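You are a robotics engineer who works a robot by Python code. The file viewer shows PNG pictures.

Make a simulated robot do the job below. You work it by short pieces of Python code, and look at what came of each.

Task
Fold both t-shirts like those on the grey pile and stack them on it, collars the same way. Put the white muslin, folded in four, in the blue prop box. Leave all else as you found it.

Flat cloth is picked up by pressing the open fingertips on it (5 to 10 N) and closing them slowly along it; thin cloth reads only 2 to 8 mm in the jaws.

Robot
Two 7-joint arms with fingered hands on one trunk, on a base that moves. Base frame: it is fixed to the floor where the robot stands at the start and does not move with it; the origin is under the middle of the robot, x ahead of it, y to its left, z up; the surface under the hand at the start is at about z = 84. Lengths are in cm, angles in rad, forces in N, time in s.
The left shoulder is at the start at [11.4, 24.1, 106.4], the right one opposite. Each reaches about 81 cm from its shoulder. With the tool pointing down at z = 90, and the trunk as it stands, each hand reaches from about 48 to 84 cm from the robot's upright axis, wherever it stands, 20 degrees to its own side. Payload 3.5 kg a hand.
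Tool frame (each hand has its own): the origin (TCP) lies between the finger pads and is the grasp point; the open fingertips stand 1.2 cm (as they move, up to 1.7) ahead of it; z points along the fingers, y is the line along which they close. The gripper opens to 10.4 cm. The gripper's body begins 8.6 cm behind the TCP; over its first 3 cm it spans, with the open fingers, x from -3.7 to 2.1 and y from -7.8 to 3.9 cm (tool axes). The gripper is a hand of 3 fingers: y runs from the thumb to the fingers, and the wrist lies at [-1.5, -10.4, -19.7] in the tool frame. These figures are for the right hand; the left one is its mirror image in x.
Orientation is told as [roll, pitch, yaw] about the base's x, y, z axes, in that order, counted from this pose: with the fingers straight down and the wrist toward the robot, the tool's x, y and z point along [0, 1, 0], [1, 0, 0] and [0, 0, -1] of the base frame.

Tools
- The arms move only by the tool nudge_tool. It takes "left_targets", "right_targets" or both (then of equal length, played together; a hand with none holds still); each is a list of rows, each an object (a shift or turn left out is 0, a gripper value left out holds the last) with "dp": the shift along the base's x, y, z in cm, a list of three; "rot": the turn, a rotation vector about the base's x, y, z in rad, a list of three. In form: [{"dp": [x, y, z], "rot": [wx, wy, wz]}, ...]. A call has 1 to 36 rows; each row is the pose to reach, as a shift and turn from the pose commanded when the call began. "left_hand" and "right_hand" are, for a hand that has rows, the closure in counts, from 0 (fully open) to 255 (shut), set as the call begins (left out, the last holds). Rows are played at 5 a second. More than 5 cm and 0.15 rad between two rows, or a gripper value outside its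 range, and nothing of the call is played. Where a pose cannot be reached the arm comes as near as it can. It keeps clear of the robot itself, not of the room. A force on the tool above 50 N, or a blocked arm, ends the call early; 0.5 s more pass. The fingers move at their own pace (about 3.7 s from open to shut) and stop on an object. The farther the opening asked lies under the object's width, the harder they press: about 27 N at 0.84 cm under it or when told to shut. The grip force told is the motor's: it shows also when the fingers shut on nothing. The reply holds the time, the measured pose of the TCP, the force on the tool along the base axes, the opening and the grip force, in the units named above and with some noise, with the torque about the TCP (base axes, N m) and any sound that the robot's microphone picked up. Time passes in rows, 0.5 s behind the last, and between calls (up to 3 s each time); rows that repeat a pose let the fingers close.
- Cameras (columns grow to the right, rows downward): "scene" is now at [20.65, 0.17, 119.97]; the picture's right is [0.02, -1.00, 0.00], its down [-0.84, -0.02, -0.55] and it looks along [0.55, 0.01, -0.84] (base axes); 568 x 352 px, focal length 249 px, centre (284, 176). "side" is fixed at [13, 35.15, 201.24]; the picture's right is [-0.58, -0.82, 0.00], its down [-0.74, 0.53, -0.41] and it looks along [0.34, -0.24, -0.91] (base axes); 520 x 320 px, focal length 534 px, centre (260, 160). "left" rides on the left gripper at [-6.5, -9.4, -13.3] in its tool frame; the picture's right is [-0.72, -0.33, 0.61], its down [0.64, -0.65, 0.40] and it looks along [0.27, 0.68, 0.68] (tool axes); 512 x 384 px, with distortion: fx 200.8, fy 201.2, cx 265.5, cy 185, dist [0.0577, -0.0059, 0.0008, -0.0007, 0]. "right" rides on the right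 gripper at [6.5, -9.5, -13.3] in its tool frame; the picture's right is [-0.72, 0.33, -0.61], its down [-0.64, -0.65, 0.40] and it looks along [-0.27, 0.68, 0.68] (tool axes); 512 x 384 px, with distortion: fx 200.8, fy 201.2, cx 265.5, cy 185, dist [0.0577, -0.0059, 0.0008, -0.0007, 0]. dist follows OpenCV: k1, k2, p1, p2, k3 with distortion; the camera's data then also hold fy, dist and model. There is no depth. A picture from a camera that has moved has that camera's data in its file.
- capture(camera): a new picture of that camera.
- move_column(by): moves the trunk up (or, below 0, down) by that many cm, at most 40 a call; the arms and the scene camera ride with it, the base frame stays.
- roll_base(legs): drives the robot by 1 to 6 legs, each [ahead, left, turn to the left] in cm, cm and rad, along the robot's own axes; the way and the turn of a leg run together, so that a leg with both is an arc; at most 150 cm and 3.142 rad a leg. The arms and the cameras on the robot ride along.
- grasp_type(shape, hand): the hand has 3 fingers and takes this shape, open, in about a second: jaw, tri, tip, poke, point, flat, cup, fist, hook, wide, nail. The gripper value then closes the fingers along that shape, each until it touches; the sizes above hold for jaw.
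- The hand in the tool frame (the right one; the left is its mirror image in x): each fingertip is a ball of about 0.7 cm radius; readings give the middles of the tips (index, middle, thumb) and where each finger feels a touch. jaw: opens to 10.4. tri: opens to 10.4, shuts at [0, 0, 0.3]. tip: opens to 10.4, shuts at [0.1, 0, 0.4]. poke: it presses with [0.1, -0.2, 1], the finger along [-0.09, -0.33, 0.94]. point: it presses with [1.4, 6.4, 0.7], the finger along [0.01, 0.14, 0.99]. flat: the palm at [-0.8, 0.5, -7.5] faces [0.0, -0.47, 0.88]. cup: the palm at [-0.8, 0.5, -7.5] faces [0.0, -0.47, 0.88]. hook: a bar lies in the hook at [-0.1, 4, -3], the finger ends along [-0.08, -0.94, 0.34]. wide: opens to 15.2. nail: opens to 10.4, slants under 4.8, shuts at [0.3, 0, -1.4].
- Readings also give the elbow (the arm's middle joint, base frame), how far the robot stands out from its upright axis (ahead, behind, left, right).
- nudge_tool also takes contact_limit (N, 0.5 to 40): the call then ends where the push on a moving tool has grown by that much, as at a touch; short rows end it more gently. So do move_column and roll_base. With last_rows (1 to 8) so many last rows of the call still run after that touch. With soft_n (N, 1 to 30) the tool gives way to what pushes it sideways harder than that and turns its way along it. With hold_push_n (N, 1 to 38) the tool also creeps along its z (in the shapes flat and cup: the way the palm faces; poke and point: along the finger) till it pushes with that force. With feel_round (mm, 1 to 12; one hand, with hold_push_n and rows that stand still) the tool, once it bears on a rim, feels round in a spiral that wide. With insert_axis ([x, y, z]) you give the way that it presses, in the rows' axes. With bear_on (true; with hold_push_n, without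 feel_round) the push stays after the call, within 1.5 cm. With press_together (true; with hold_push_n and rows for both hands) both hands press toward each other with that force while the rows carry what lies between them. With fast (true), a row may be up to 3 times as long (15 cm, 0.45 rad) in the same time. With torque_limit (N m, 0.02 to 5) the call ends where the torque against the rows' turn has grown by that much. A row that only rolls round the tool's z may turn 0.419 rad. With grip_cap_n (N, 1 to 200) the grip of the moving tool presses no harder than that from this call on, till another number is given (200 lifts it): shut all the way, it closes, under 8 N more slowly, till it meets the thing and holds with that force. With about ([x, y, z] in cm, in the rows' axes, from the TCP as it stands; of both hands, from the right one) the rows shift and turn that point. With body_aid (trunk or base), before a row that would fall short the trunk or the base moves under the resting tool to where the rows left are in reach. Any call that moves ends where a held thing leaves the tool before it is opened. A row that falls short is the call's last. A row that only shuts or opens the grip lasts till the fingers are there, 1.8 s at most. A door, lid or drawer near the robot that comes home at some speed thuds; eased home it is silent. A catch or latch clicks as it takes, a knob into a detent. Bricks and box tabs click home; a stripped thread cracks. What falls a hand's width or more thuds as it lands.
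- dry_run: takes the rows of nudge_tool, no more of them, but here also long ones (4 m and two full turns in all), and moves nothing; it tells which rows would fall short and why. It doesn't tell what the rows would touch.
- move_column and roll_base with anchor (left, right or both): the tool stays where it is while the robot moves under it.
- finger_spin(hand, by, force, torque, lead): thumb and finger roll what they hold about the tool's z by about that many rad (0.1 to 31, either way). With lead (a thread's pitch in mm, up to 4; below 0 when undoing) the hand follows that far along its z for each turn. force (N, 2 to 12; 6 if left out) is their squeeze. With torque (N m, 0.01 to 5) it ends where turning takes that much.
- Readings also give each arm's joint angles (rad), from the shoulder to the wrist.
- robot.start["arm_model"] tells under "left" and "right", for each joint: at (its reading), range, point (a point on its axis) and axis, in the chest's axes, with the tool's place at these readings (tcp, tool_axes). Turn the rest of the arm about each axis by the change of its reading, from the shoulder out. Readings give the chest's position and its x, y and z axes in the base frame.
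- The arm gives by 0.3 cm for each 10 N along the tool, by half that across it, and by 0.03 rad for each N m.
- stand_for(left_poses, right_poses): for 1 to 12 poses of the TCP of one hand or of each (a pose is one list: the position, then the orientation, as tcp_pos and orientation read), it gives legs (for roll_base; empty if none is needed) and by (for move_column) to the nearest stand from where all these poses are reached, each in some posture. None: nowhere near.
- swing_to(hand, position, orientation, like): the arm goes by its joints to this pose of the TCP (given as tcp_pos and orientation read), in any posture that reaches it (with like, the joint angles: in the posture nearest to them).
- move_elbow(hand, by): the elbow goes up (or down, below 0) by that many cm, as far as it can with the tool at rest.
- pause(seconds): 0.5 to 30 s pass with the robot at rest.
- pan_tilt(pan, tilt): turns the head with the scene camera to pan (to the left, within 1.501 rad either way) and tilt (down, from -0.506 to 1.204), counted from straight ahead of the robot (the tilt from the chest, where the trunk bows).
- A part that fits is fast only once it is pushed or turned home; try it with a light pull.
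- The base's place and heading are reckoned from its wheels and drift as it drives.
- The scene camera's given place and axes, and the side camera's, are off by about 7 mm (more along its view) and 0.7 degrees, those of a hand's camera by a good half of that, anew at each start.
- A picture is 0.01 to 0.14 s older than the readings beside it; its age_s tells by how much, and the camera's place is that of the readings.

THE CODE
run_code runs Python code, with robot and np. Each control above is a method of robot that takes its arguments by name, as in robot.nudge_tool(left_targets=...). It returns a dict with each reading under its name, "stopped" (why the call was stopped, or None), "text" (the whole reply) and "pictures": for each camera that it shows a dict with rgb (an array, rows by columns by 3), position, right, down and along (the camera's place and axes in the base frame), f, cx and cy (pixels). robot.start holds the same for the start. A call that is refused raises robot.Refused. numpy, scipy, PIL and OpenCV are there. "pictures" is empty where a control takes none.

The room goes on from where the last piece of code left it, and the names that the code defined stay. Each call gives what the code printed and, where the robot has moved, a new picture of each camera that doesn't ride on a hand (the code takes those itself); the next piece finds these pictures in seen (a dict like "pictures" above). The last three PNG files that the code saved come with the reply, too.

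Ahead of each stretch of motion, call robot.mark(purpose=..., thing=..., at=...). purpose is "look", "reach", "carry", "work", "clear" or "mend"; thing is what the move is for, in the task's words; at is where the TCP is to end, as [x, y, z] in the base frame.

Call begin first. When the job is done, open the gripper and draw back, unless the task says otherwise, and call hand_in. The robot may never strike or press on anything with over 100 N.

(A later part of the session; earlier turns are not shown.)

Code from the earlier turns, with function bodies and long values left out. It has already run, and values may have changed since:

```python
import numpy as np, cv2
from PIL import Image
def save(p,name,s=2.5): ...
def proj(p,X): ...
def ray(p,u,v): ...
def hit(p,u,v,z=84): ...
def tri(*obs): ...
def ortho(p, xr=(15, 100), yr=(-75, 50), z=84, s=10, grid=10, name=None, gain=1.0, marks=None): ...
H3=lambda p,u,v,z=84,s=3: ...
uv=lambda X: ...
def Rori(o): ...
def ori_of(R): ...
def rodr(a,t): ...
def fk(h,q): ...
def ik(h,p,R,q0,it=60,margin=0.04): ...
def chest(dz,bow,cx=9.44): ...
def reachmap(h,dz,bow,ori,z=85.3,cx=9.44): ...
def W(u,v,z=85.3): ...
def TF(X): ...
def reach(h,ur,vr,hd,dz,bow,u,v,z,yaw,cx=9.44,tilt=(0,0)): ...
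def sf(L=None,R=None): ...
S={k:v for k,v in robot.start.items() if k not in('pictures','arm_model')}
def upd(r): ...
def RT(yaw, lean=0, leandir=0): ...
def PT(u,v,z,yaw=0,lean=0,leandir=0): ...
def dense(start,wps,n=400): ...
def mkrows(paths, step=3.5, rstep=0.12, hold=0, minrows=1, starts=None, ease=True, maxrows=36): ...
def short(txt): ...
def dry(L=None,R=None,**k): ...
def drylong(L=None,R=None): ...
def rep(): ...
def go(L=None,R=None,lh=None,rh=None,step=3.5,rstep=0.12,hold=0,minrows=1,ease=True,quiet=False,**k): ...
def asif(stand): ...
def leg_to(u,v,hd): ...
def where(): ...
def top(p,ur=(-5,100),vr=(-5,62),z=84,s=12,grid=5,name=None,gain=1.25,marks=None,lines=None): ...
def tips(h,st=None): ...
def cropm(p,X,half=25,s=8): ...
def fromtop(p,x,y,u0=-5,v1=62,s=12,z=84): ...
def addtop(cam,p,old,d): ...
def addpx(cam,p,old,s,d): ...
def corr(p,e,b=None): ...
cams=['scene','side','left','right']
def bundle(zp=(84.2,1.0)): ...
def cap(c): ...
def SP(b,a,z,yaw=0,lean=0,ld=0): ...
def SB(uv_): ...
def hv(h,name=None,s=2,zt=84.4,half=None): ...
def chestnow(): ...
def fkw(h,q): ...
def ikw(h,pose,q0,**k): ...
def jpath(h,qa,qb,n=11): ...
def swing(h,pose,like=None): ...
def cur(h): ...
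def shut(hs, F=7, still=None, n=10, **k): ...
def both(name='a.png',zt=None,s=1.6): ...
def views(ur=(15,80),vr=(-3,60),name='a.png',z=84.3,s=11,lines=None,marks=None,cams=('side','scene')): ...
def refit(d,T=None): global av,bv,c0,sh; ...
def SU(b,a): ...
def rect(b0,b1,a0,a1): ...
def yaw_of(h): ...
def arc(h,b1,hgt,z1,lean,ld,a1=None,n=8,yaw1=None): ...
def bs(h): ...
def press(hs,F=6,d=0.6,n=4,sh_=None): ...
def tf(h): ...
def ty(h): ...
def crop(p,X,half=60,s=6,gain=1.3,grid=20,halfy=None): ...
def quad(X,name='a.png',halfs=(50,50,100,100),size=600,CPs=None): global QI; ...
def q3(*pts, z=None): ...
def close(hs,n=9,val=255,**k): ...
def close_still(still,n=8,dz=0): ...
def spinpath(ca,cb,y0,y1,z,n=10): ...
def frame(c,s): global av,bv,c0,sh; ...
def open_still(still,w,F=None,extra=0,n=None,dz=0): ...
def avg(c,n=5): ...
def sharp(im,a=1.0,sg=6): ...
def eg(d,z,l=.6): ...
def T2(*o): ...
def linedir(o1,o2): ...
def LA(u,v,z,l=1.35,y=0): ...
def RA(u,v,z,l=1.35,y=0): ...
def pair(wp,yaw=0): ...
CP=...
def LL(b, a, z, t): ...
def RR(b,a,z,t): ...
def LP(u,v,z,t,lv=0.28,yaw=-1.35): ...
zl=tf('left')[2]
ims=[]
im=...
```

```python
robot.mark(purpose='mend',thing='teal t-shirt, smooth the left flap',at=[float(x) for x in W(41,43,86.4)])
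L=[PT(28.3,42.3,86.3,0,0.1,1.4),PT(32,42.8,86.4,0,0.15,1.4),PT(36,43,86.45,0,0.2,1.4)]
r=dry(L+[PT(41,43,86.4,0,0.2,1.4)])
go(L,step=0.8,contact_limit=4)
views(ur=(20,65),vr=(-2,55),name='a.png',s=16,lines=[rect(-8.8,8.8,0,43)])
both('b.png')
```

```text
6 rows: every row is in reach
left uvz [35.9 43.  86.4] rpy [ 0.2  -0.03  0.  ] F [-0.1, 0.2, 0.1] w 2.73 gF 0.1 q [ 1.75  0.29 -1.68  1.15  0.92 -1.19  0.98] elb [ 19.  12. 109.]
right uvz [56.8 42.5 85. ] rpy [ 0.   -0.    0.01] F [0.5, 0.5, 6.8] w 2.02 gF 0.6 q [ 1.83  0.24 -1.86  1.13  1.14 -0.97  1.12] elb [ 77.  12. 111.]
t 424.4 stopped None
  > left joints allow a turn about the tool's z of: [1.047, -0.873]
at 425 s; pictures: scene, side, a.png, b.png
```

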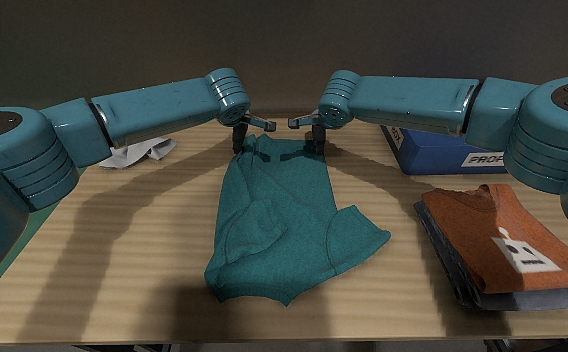

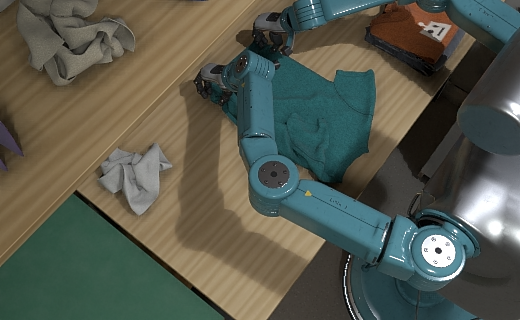

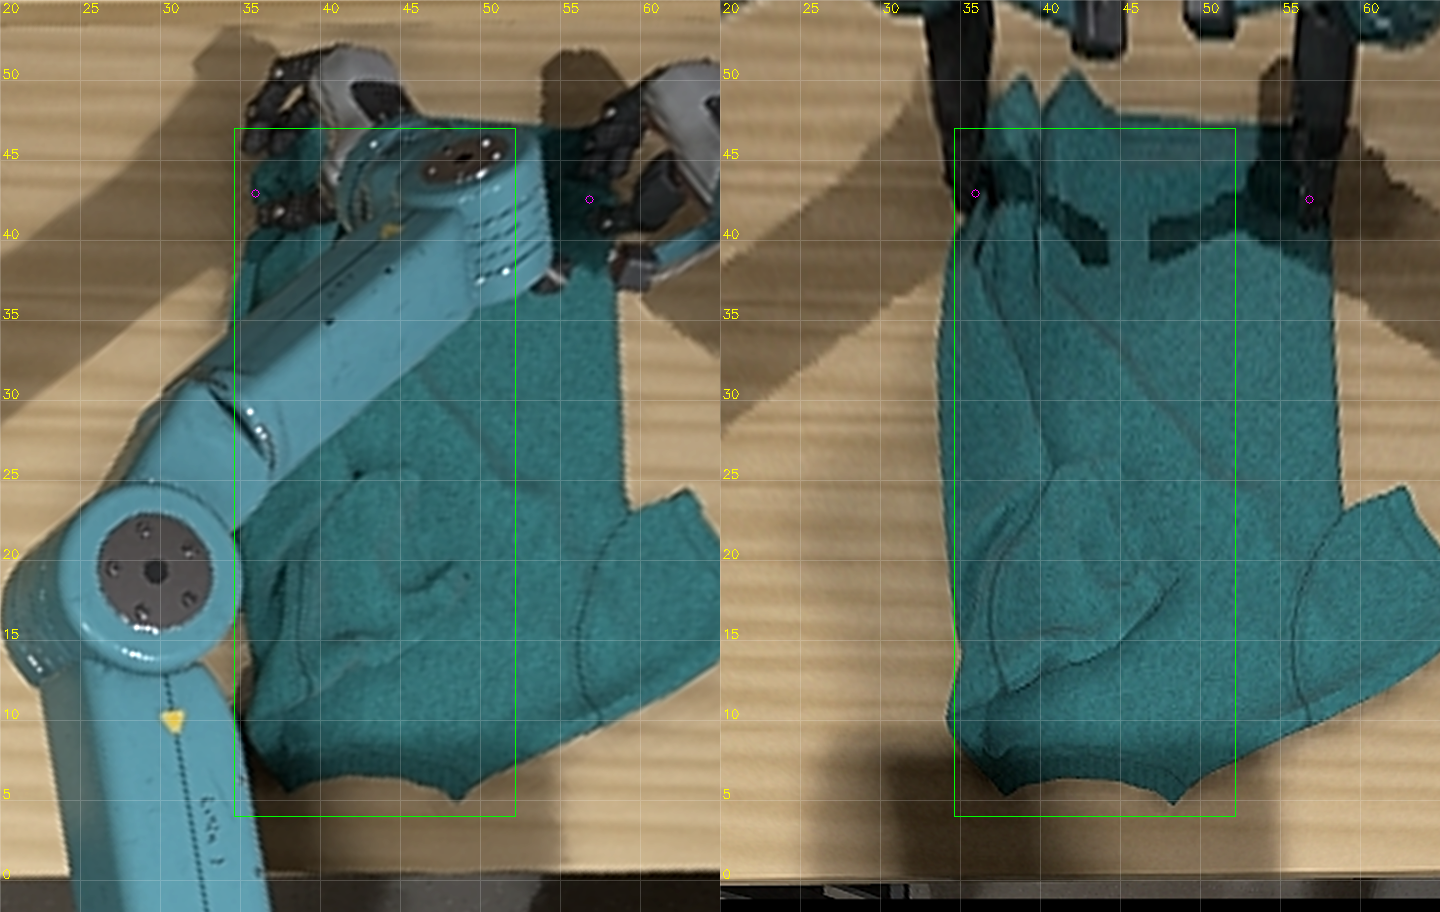

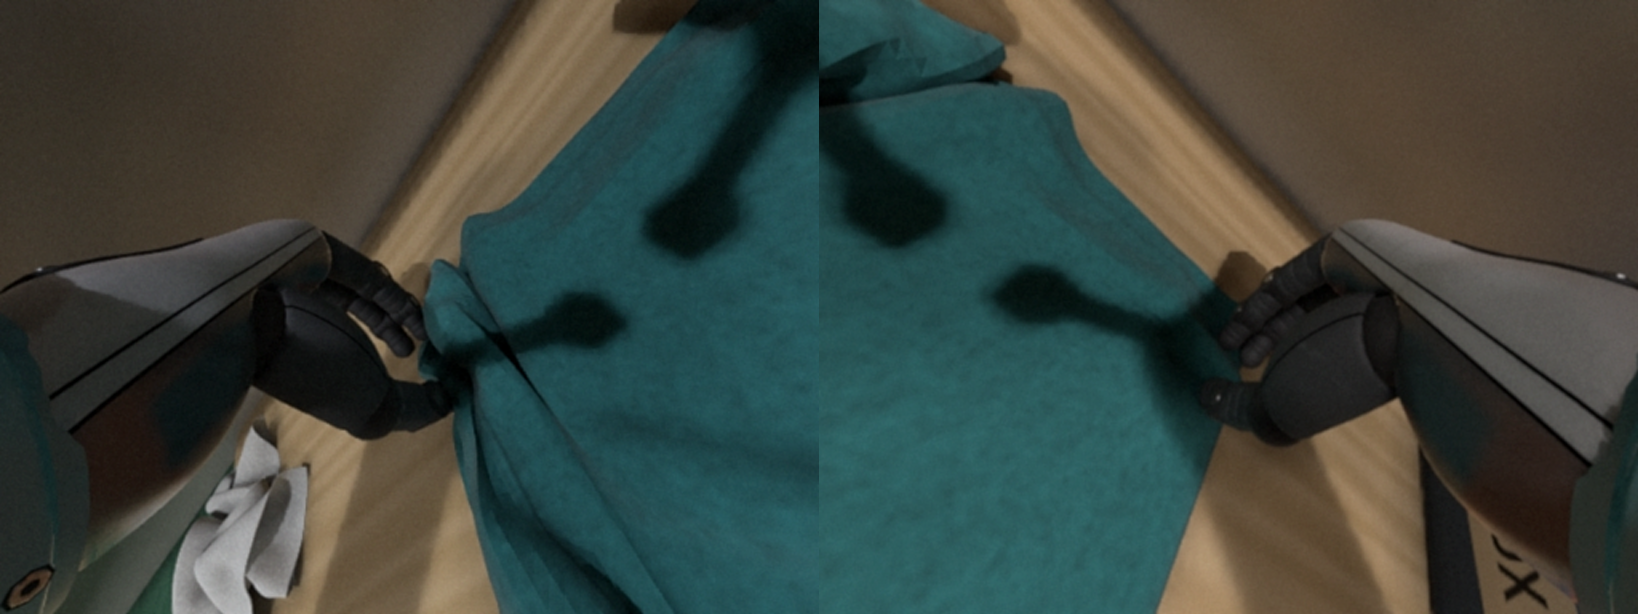

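```python
go([PT(35.6,43,88.6,0,0.1,1.4),PT(37.6,42.8,88.3,0)],step=1.5,quiet=True)
press(['left'],F=5,d=2.6,n=4)
zl=tf('left')[2];print(zl)
go([PT(35.3,42.6,zl,0.0)],step=0.7,hold_push_n=5)
views(ur=(20,65),vr=(-2,55),name='a.png',s=16,lines=[rect(-8.8,8.8,0,43)])
both('b.png')
```

```text
85.39800000000001
left uvz [35.5 42.6 85.5] rpy [-0. -0. -0.] F [0.1, -2.0, 5.2] w 2.5 gF 0.1 q [ 1.68  0.4  -1.56  1.21  0.97 -1.08  0.96] elb [ 16.  11. 107.]
right uvz [56.8 42.5 85. ] rpy [ 0.   -0.    0.01] F [0.5, 0.4, 6.4] w 2.02 gF 0.9 q [ 1.83  0.24 -1.86  1.13  1.14 -0.97  1.12] elb [ 77.  12. 111.]
t 429.2 stopped None
  > left joints allow a turn about the tool's z of: [1.047, -1.047]
at 429 s; pictures: scene, side, a.png, b.png
```

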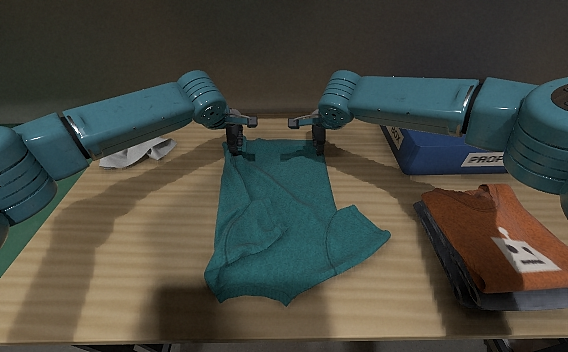

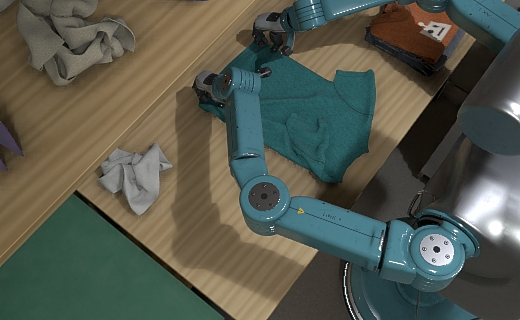

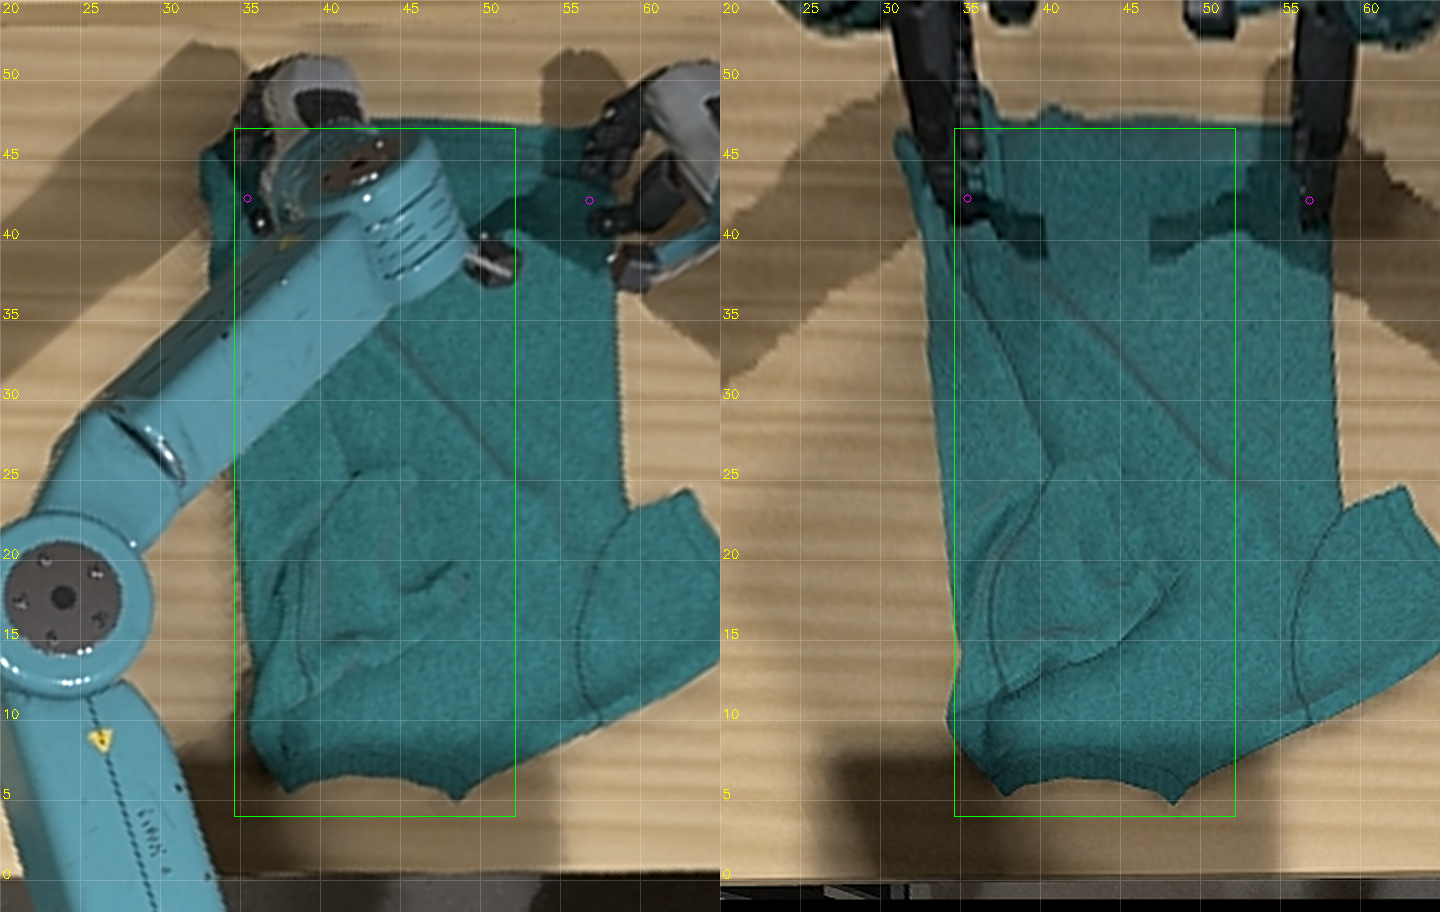

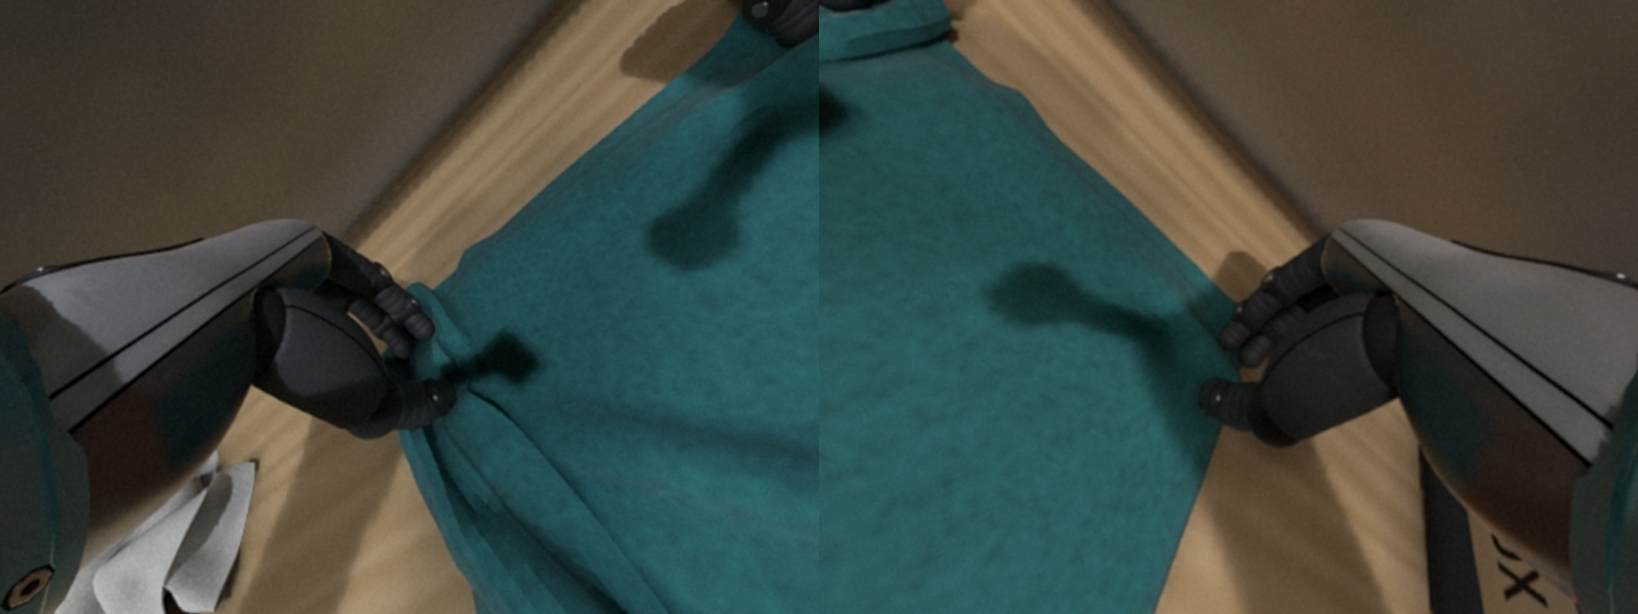

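```python
L=[PT(35.8,42.3,89,-0.05),PT(46,31,92,-0.65),PT(62.5,20,91,-1.25),PT(63.8,19.0,88,-1.3)]
r=dry(L+[PT(63.8,19,85,-1.3)])
if 'every row' in r['text']:
    robot.mark(purpose='reach',thing='teal t-shirt, right cuff',at=[float(x) for x in W(63.8,19,85.3)])
    go(L,lh=195,hold=1)
    Image.fromarray(np.hstack([top(avg(c,3),ur=(48,74),vr=(2,28),z=84.4,s=30,grid=2,gain=1.6,marks=[TF(t) for t in tips('left')]) for c in ('left','scene')])).save('a.png')
    both('b.png',zt=84.4)
```

```text
17 rows: every row is in reach
left uvz [63.6 19.  87.9] rpy [ 0.01  0.01 -1.3 ] F [0.3, -0.1, 0.1] w 2.27 gF 0.1 q [ 1.68  0.06 -1.53  1.55  1.32 -0.98  0.22] elb [ 26.  12. 107.]
right uvz [56.8 42.5 85. ] rpy [-0. -0.  0.] F [0.4, -0.5, 7.9] w 2.62 gF 0.0 q [ 1.83  0.23 -1.86  1.13  1.14 -0.97  1.12] elb [ 77.  12. 111.]
t 433.1 stopped None
  > left joints allow a turn about the tool's z of: [0.524, -1.745]
at 433 s; pictures: scene, side, a.png, b.png
```

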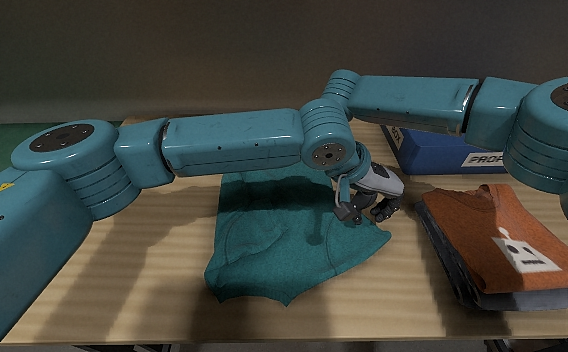

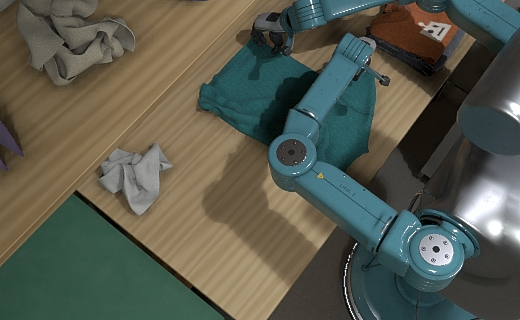

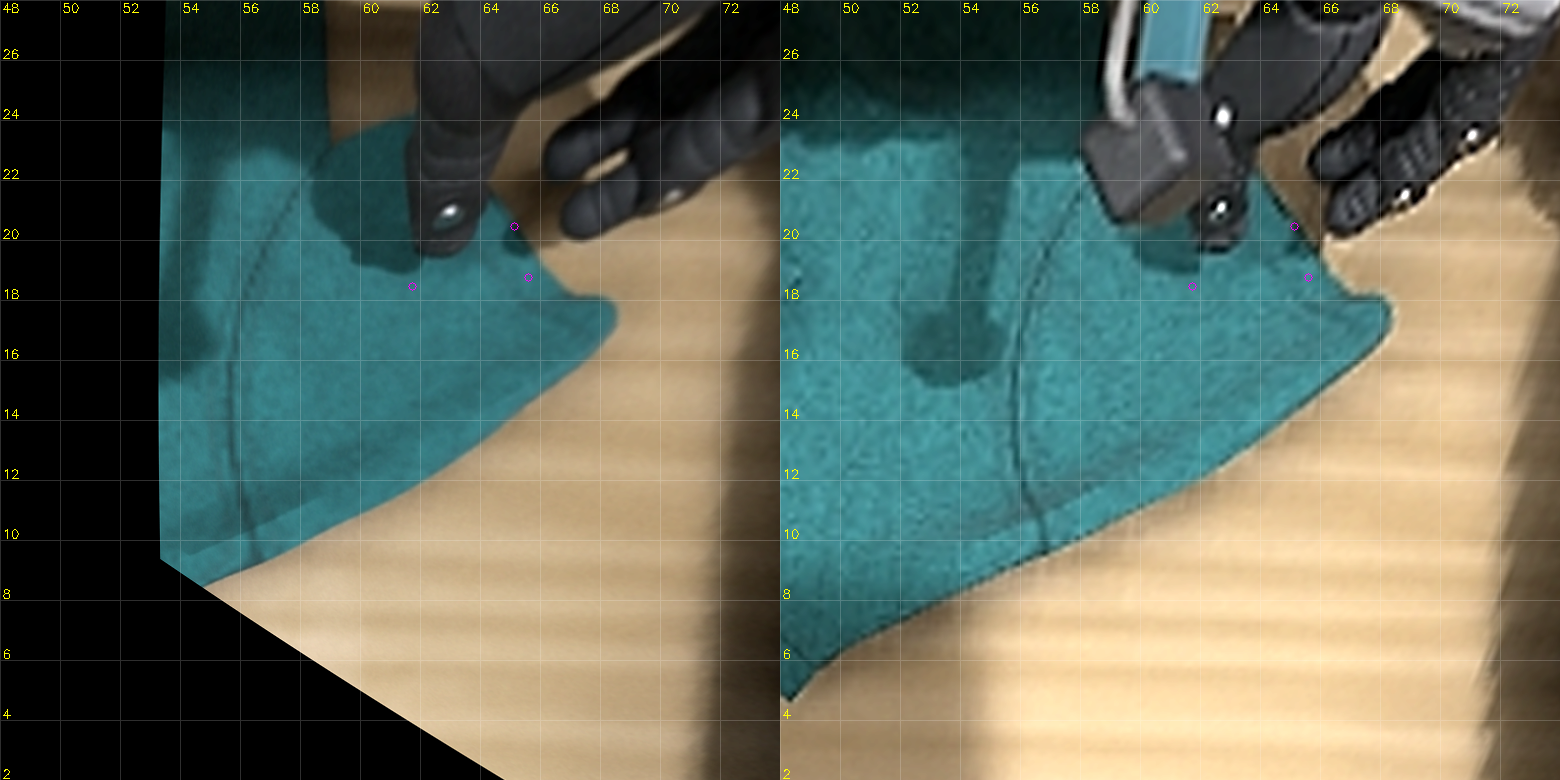

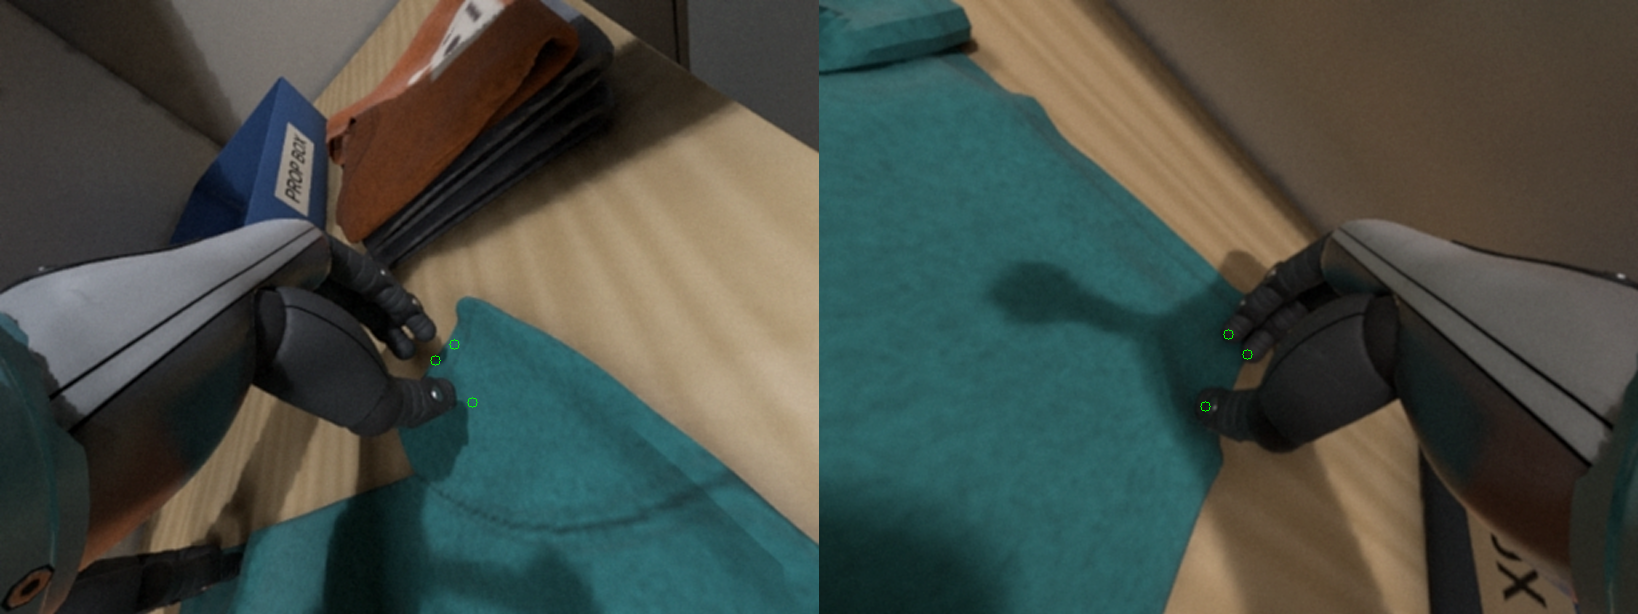

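```python
press(['left'],F=6,d=2.3,n=4,sh_={'left':(0.3,-1.6)})
shut(['left','right'],F=6,still={'left':-1,'right':-1},n=8)
frame((43.7,5.0),0.053)
print(SB(tf('left')),SB(tf('right')))
both('b.png')
```

```text
left uvz [63.  17.  85.1] rpy [ 0.01  0.01 -1.3 ] F [-0.1, -0.4, 5.4] w 0.0 gF 26.9 q [ 1.62  0.09 -1.57  1.64  1.22 -0.96  0.3 ] elb [ 25.  12. 106.]
right uvz [56.7 41.4 85.1] rpy [-0. -0.  0.] F [0.0, -0.7, 5.7] w 0.0 gF 27.0 q [ 1.84  0.26 -1.86  1.21  1.11 -0.99  1.17] elb [ 78.  12. 111.]
t 437.4 stopped None
  > left_mean force: [0.75, -0.93, 5.89]
  > right_mean force: [0.45, -0.75, 5.9]
  > left joints allow a turn about the tool's z of: [0.698, -1.745]
  > right joints allow a turn about the tool's z of: [0.873, -1.222]
[19.9251793  10.96689485] [14.9465902  35.64765964]
at 437 s; pictures: scene, side, b.png
```

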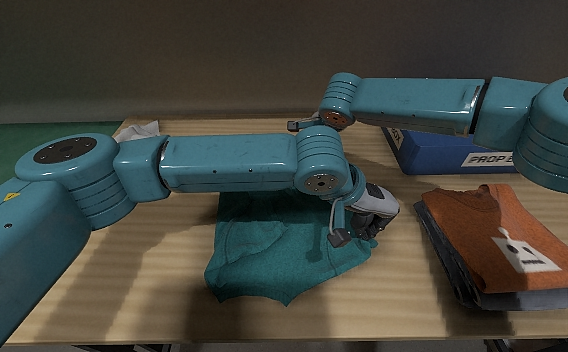

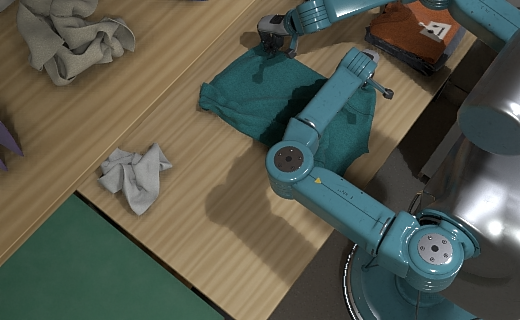

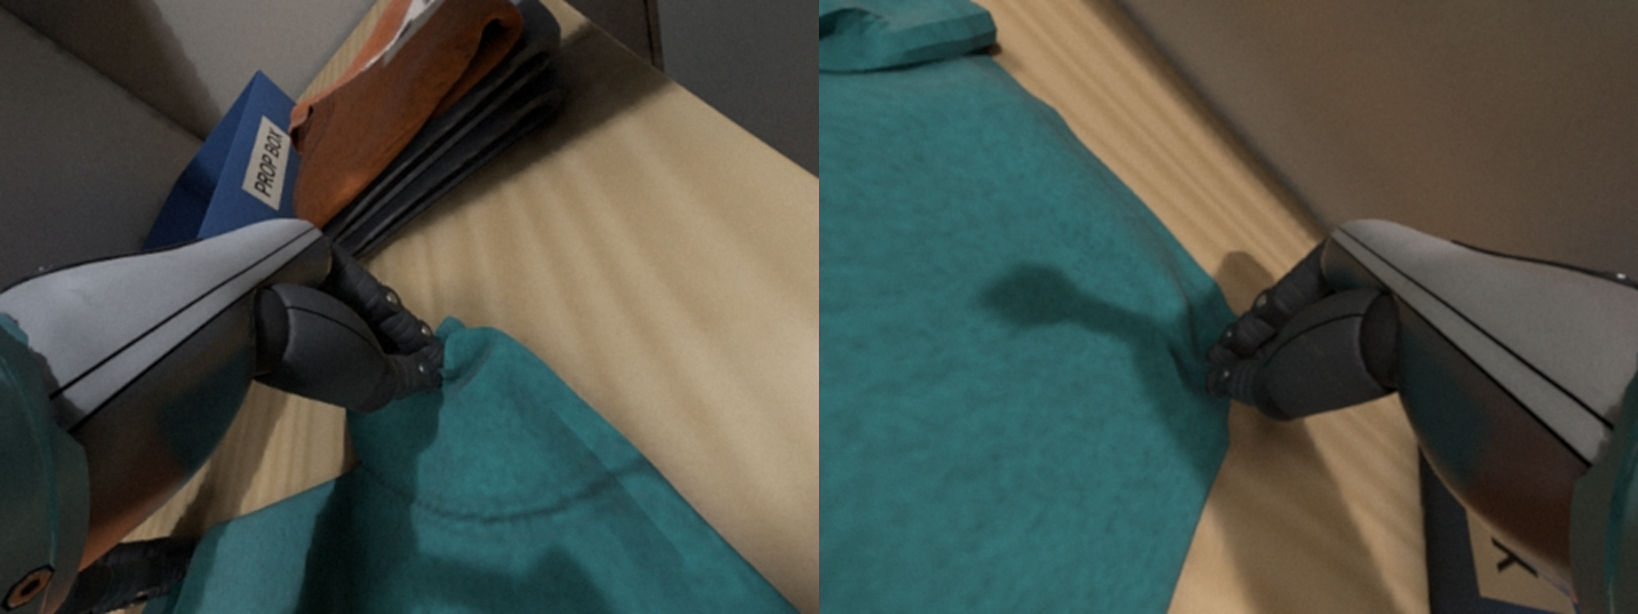

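```python
ln=[0.08,0.2,0.32,0.45,0.55]
L=[SP(b,11.0,z,-1.35,l,-np.pi/2) for (b,z),l in zip([(18.6,90.2),(14,94.7),(9.6,95.4),(4.8,91.6),(1.0,88.0)],ln)]
R=[SP(b,35.8,z,-0.05,l,-np.pi/2) for (b,z),l in zip([(14.2,87.9),(11.8,90.3),(9.3,90.8),(6.7,88.9),(4.7,87.2)],ln)]
r=dry(L+[SP(-6,11,87.2,-1.35)],R+[SP(0,36,87,-0.05,0.3,-np.pi/2)],step=2.2)
if 'every row' in r['text']:
    robot.mark(purpose='work',thing='teal t-shirt, fold right side in',at=[float(x) for x in L[-1][0]])
    go(L,R,step=2.2)
    views(ur=(20,70),vr=(-2,55),name='a.png',s=15,lines=[rect(-8.8,8.8,0,43)])
    both('b.png')
```

```text
21 rows: right hand would fall short: row 14, 15, 16, 17, 18, 19, 20, 21 (row 14: joint 2 at its end (1 is at the shoulder); short by 1.1 cm and 0.035 rad; the last pose is in reach with the trunk moved by -10.0 cm; with body_aid the robot looks for a place from which the rows are in reach)
at 437 s; pictures: scene, side
```

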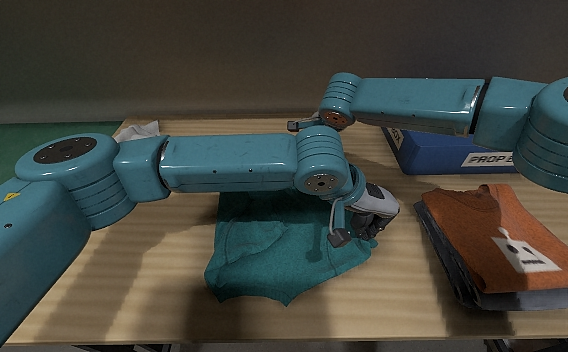

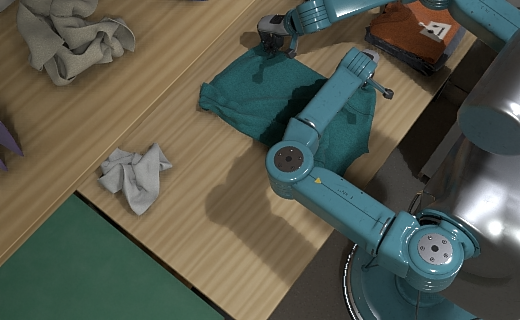

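```python
def RQ(b,a,z,t,lv): return SP(b,a,z,-0.05,float(np.hypot(t,lv)),-float(np.arctan2(t,lv)))
for mx,lv in ((0.45,0.1),(0.38,0.12),(0.3,0.15)):
    R=[RQ(b,35.8,z,l*mx/0.55,lv*l/0.55) for (b,z),l in zip([(14.2,87.9),(11.8,90.3),(9.3,90.8),(6.7,88.9),(4.7,87.2)],ln)]
    r=dry(L+[SP(-6,11,87.2,-1.35)],R+[RQ(0.5,36,87,0.1,lv)],step=2.2)
    if 'every row' in r['text']:
        print(mx,lv)
        robot.mark(purpose='work',thing='teal t-shirt, fold right side in',at=[float(x) for x in L[-1][0]])
        go(L,R,step=2.2)
        views(ur=(20,70),vr=(-2,55),name='a.png',s=15,lines=[rect(-8.8,8.8,0,43)])
        both('b.png');break
```

```text
21 rows: every row is in reach
0.45 0.1
left uvz [44.  16.2 88. ] rpy [-0.14 -0.53 -1.26] F [0.8, -0.3, 0.1] w 0.0 gF 27.3 q [ 1.18  0.96 -1.24  2.1   1.82 -0.5  -0.56] elb [  2.  -1. 100.]
right uvz [46.6 40.9 87.2] rpy [-0.44 -0.12  0.03] F [1.1, -1.8, -1.3] w 0.0 gF 26.5 q [ 1.75 -0.33 -1.83  0.62  0.86 -1.32  1.  ] elb [ 61.  10. 109.]
t 441.0 stopped None
  > left joints allow a turn about the tool's z of: [1.396, 0.0]
  > right joints allow a turn about the tool's z of: [0.0, -0.873]
at 441 s; pictures: scene, side, a.png, b.png
```

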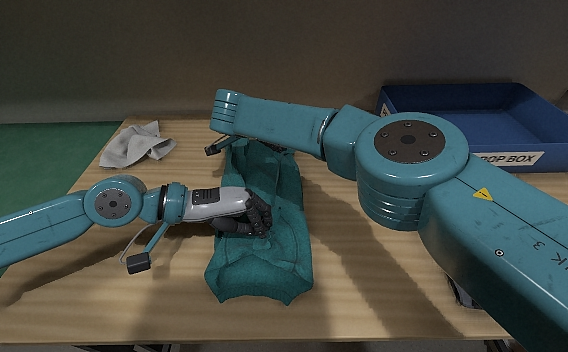

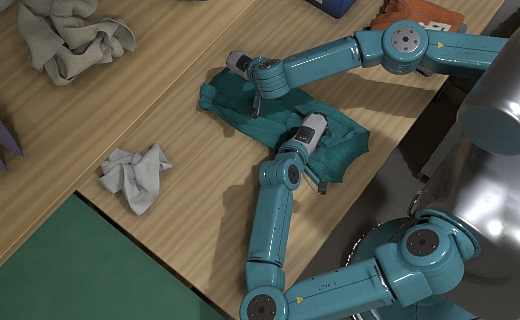

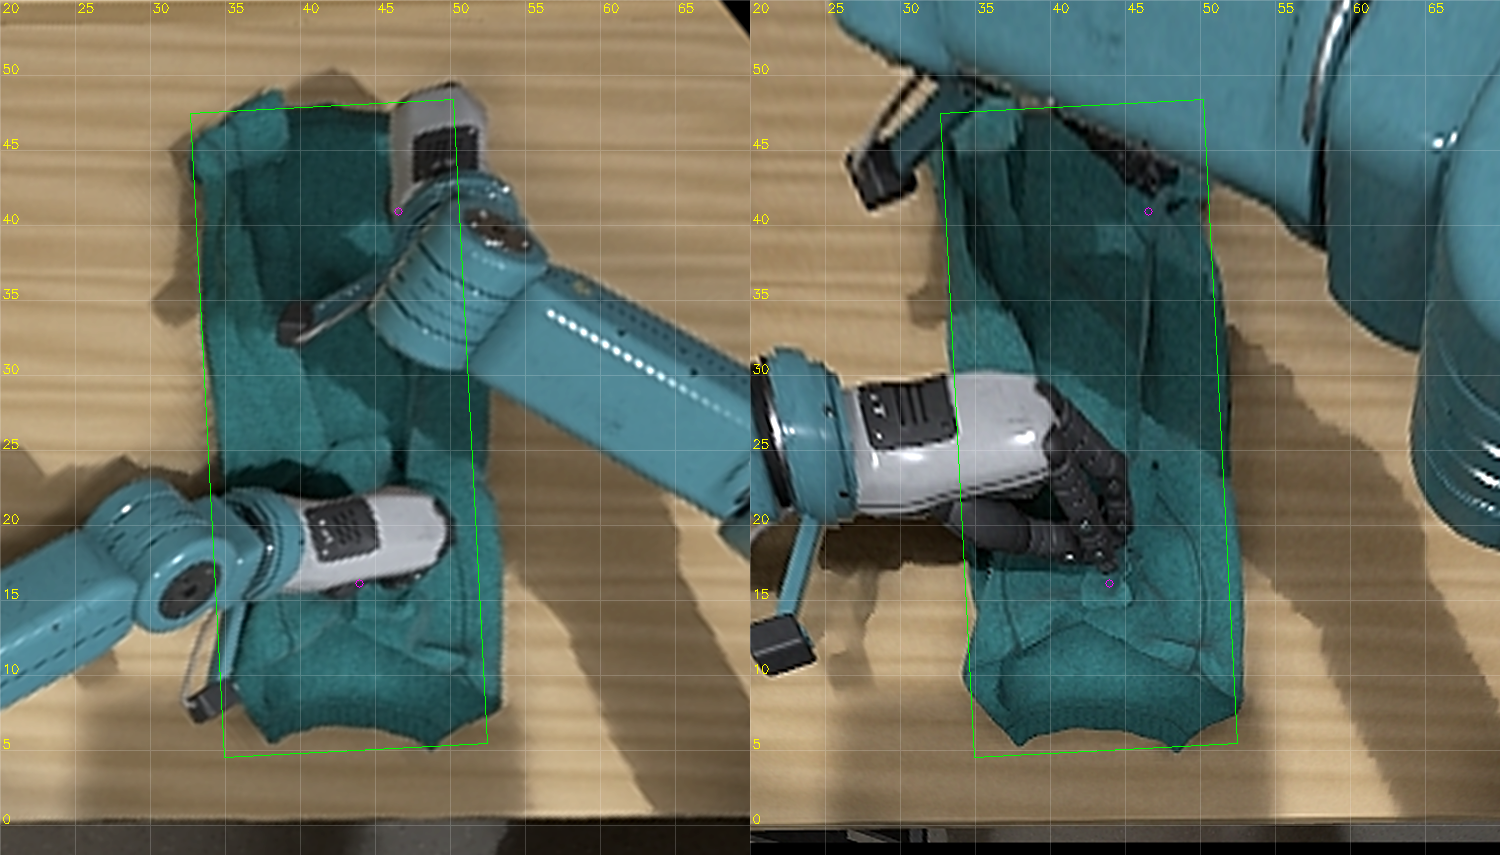

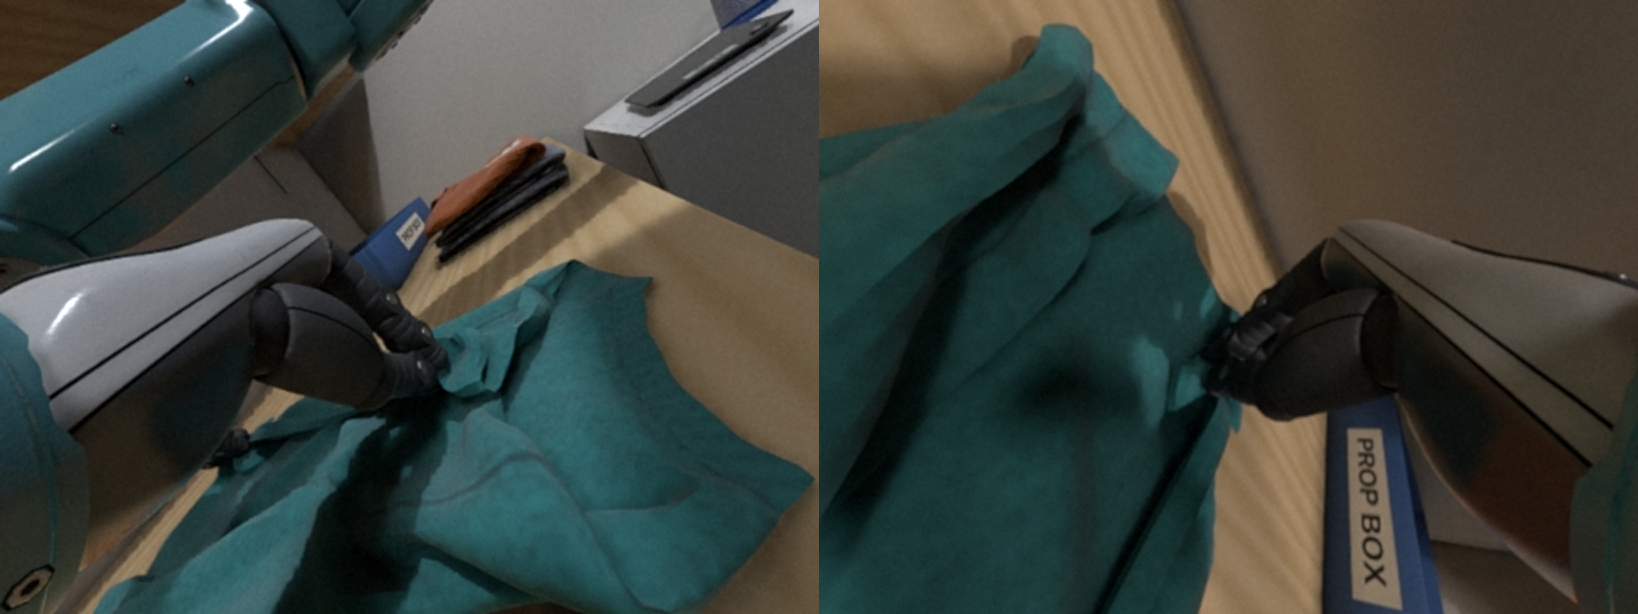

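```python
go([SP(-0.4,11,87.7,-1.35,0.42,-np.pi/2)],[RQ(4.1,36.0,86.9,0.42,0.1)],step=0.8,rstep=0.08,quiet=True)
robot.mark(purpose='clear',thing='teal t-shirt, right flap',at=[float(x) for x in SP(-7,11,88,0)[0]])
L=[SP(-2,11,87.6,-1.35,0.22,-np.pi/2),SP(-4.5,11,87.4,-1.35,0.05,-np.pi/2),SP(-6.8,11,87.6,-1.35),SP(-7.5,10.5,91,-1.3)]
R=[RQ(3.3,37,86.8,0.33,0.1),RQ(2,38.3,86.7,0.2,0.12),RQ(0.8,39.3,86.9,0.1,0.14),RQ(1,38.5,91,0.05,0.1)]
r=dry(L,R,step=1.0)
go(L,R,lh=190,rh=180,step=1.0)
views(ur=(20,70),vr=(-2,55),name='a.png',s=15,lines=[rect(-8.8,8.8,0,43)])
both('b.png')
```

```text
13 rows: every row is in reach
left uvz [35.7 15.1 91. ] rpy [-0.    0.   -1.25] F [-0.1, -0.4, 0.2] w 2.54 gF 0.1 q [ 1.58  1.02 -1.33  2.22  1.57 -1.05 -0.08] elb [  1.   0. 108.]
right uvz [42.7 43.5 91. ] rpy [-0.05 -0.1   0.01] F [-0.7, -0.3, -1.6] w 3.15 gF 0.0 q [ 1.75 -0.25 -1.51  0.62  0.85 -1.15  0.99] elb [ 63.  11. 110.]
t 445.5 stopped None
  > left joints allow a turn about the tool's z of: [1.92, -2.618]
  > right joints allow a turn about the tool's z of: [0.175, -0.873]
at 446 s; pictures: scene, side, a.png, b.png
```

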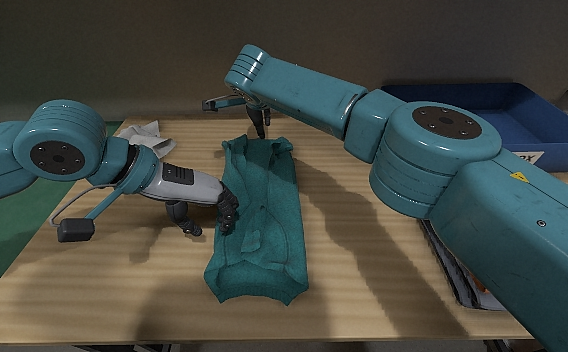

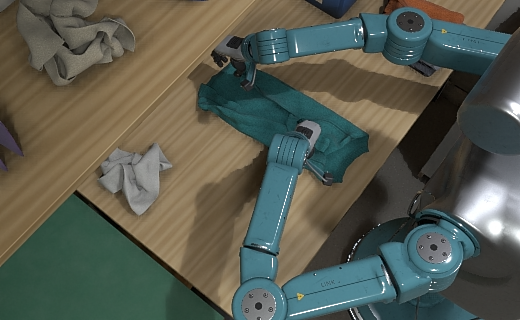

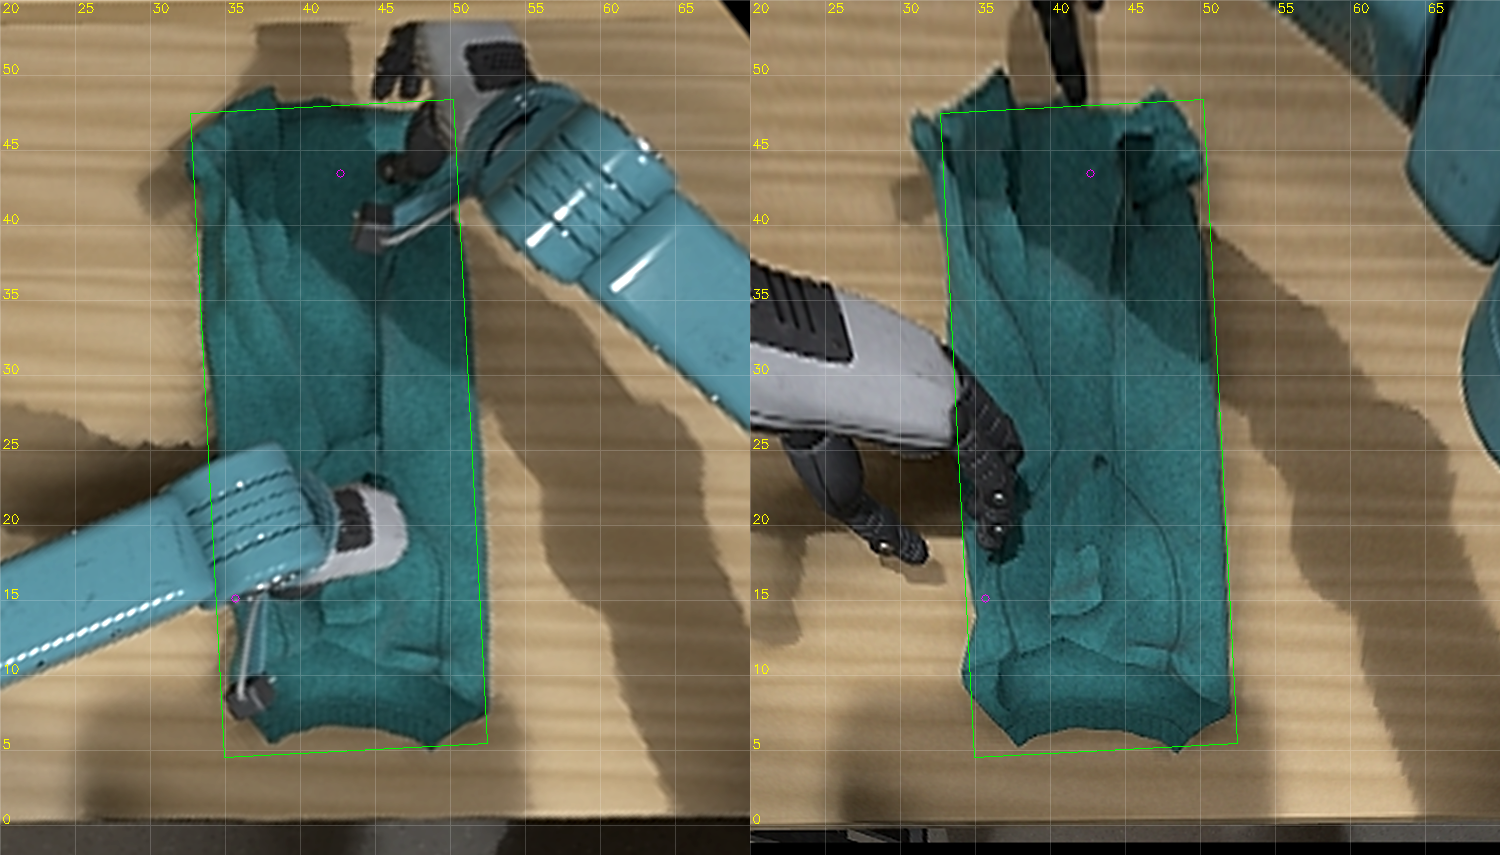

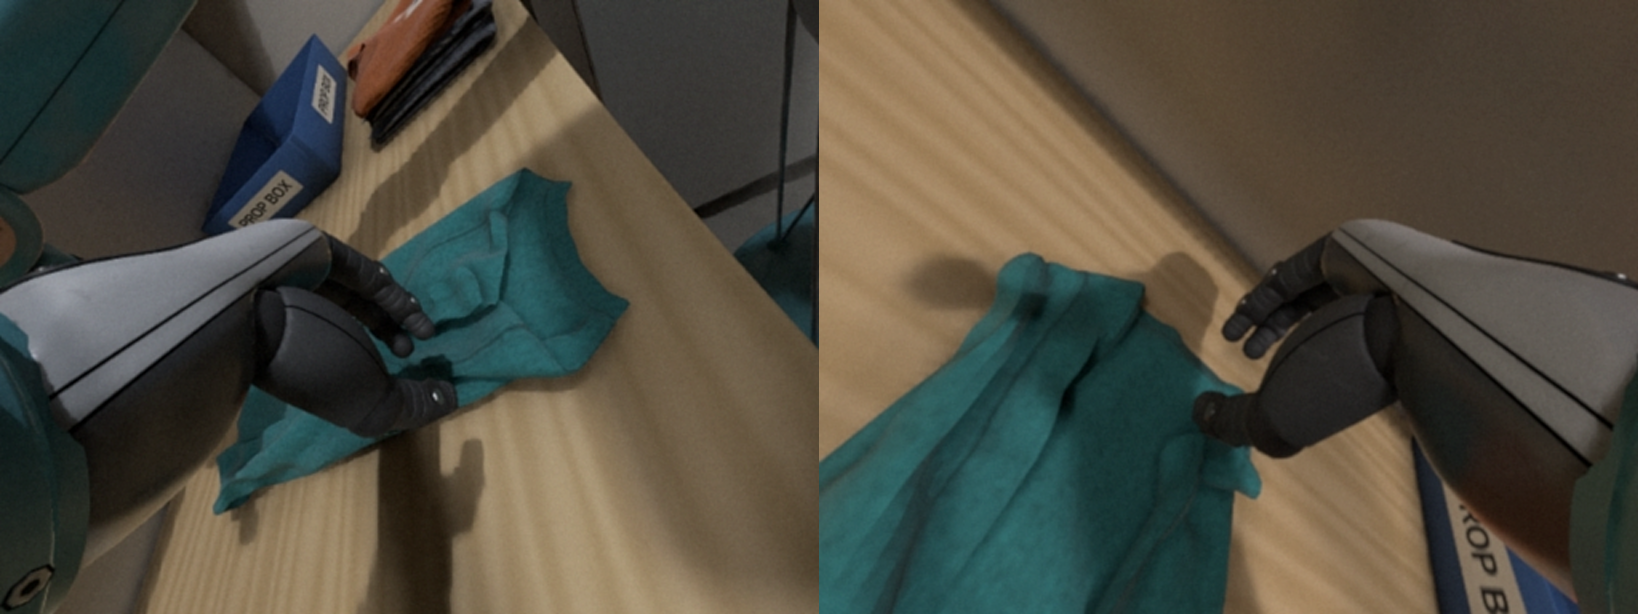

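```python
Image.fromarray(np.hstack([top(avg(c,4),ur=(31,56),vr=(1,26),z=84.8,s=31,grid=2,gain=1.8) for c in ('scene','left')])).save('a.png')
def pl(P): return [float(x) for x in list(P[0])+list(ori_of(P[1]))]
for yw in (0.3,0.8,1.2):
    Lp=[PT(37,8.5,85,-yw),PT(37,9,107,-yw,0.3,np.pi),PT(36,30,88,-yw,0.5,np.pi)]
    Rp=[PT(50,8.5,85,yw),PT(50,9,107,yw,0.3,np.pi),PT(49,30,88,yw,0.5,np.pi)]
    r=robot.stand_for(left_poses=[pl(p) for p in Lp],right_poses=[pl(p) for p in Rp]);print(yw,r['text'] if isinstance(r,dict) else r)
```

```text
0.3 legs: [[7.5, 7.5, 0.0]]
by: 20.0
0.8 legs: [[-7.5, 7.5, 0.0]]
by: -20.0
1.2 legs: [[7.5, 7.5, 0.0]]
by: 10.0
at 446 s; pictures: scene, side, a.png
```

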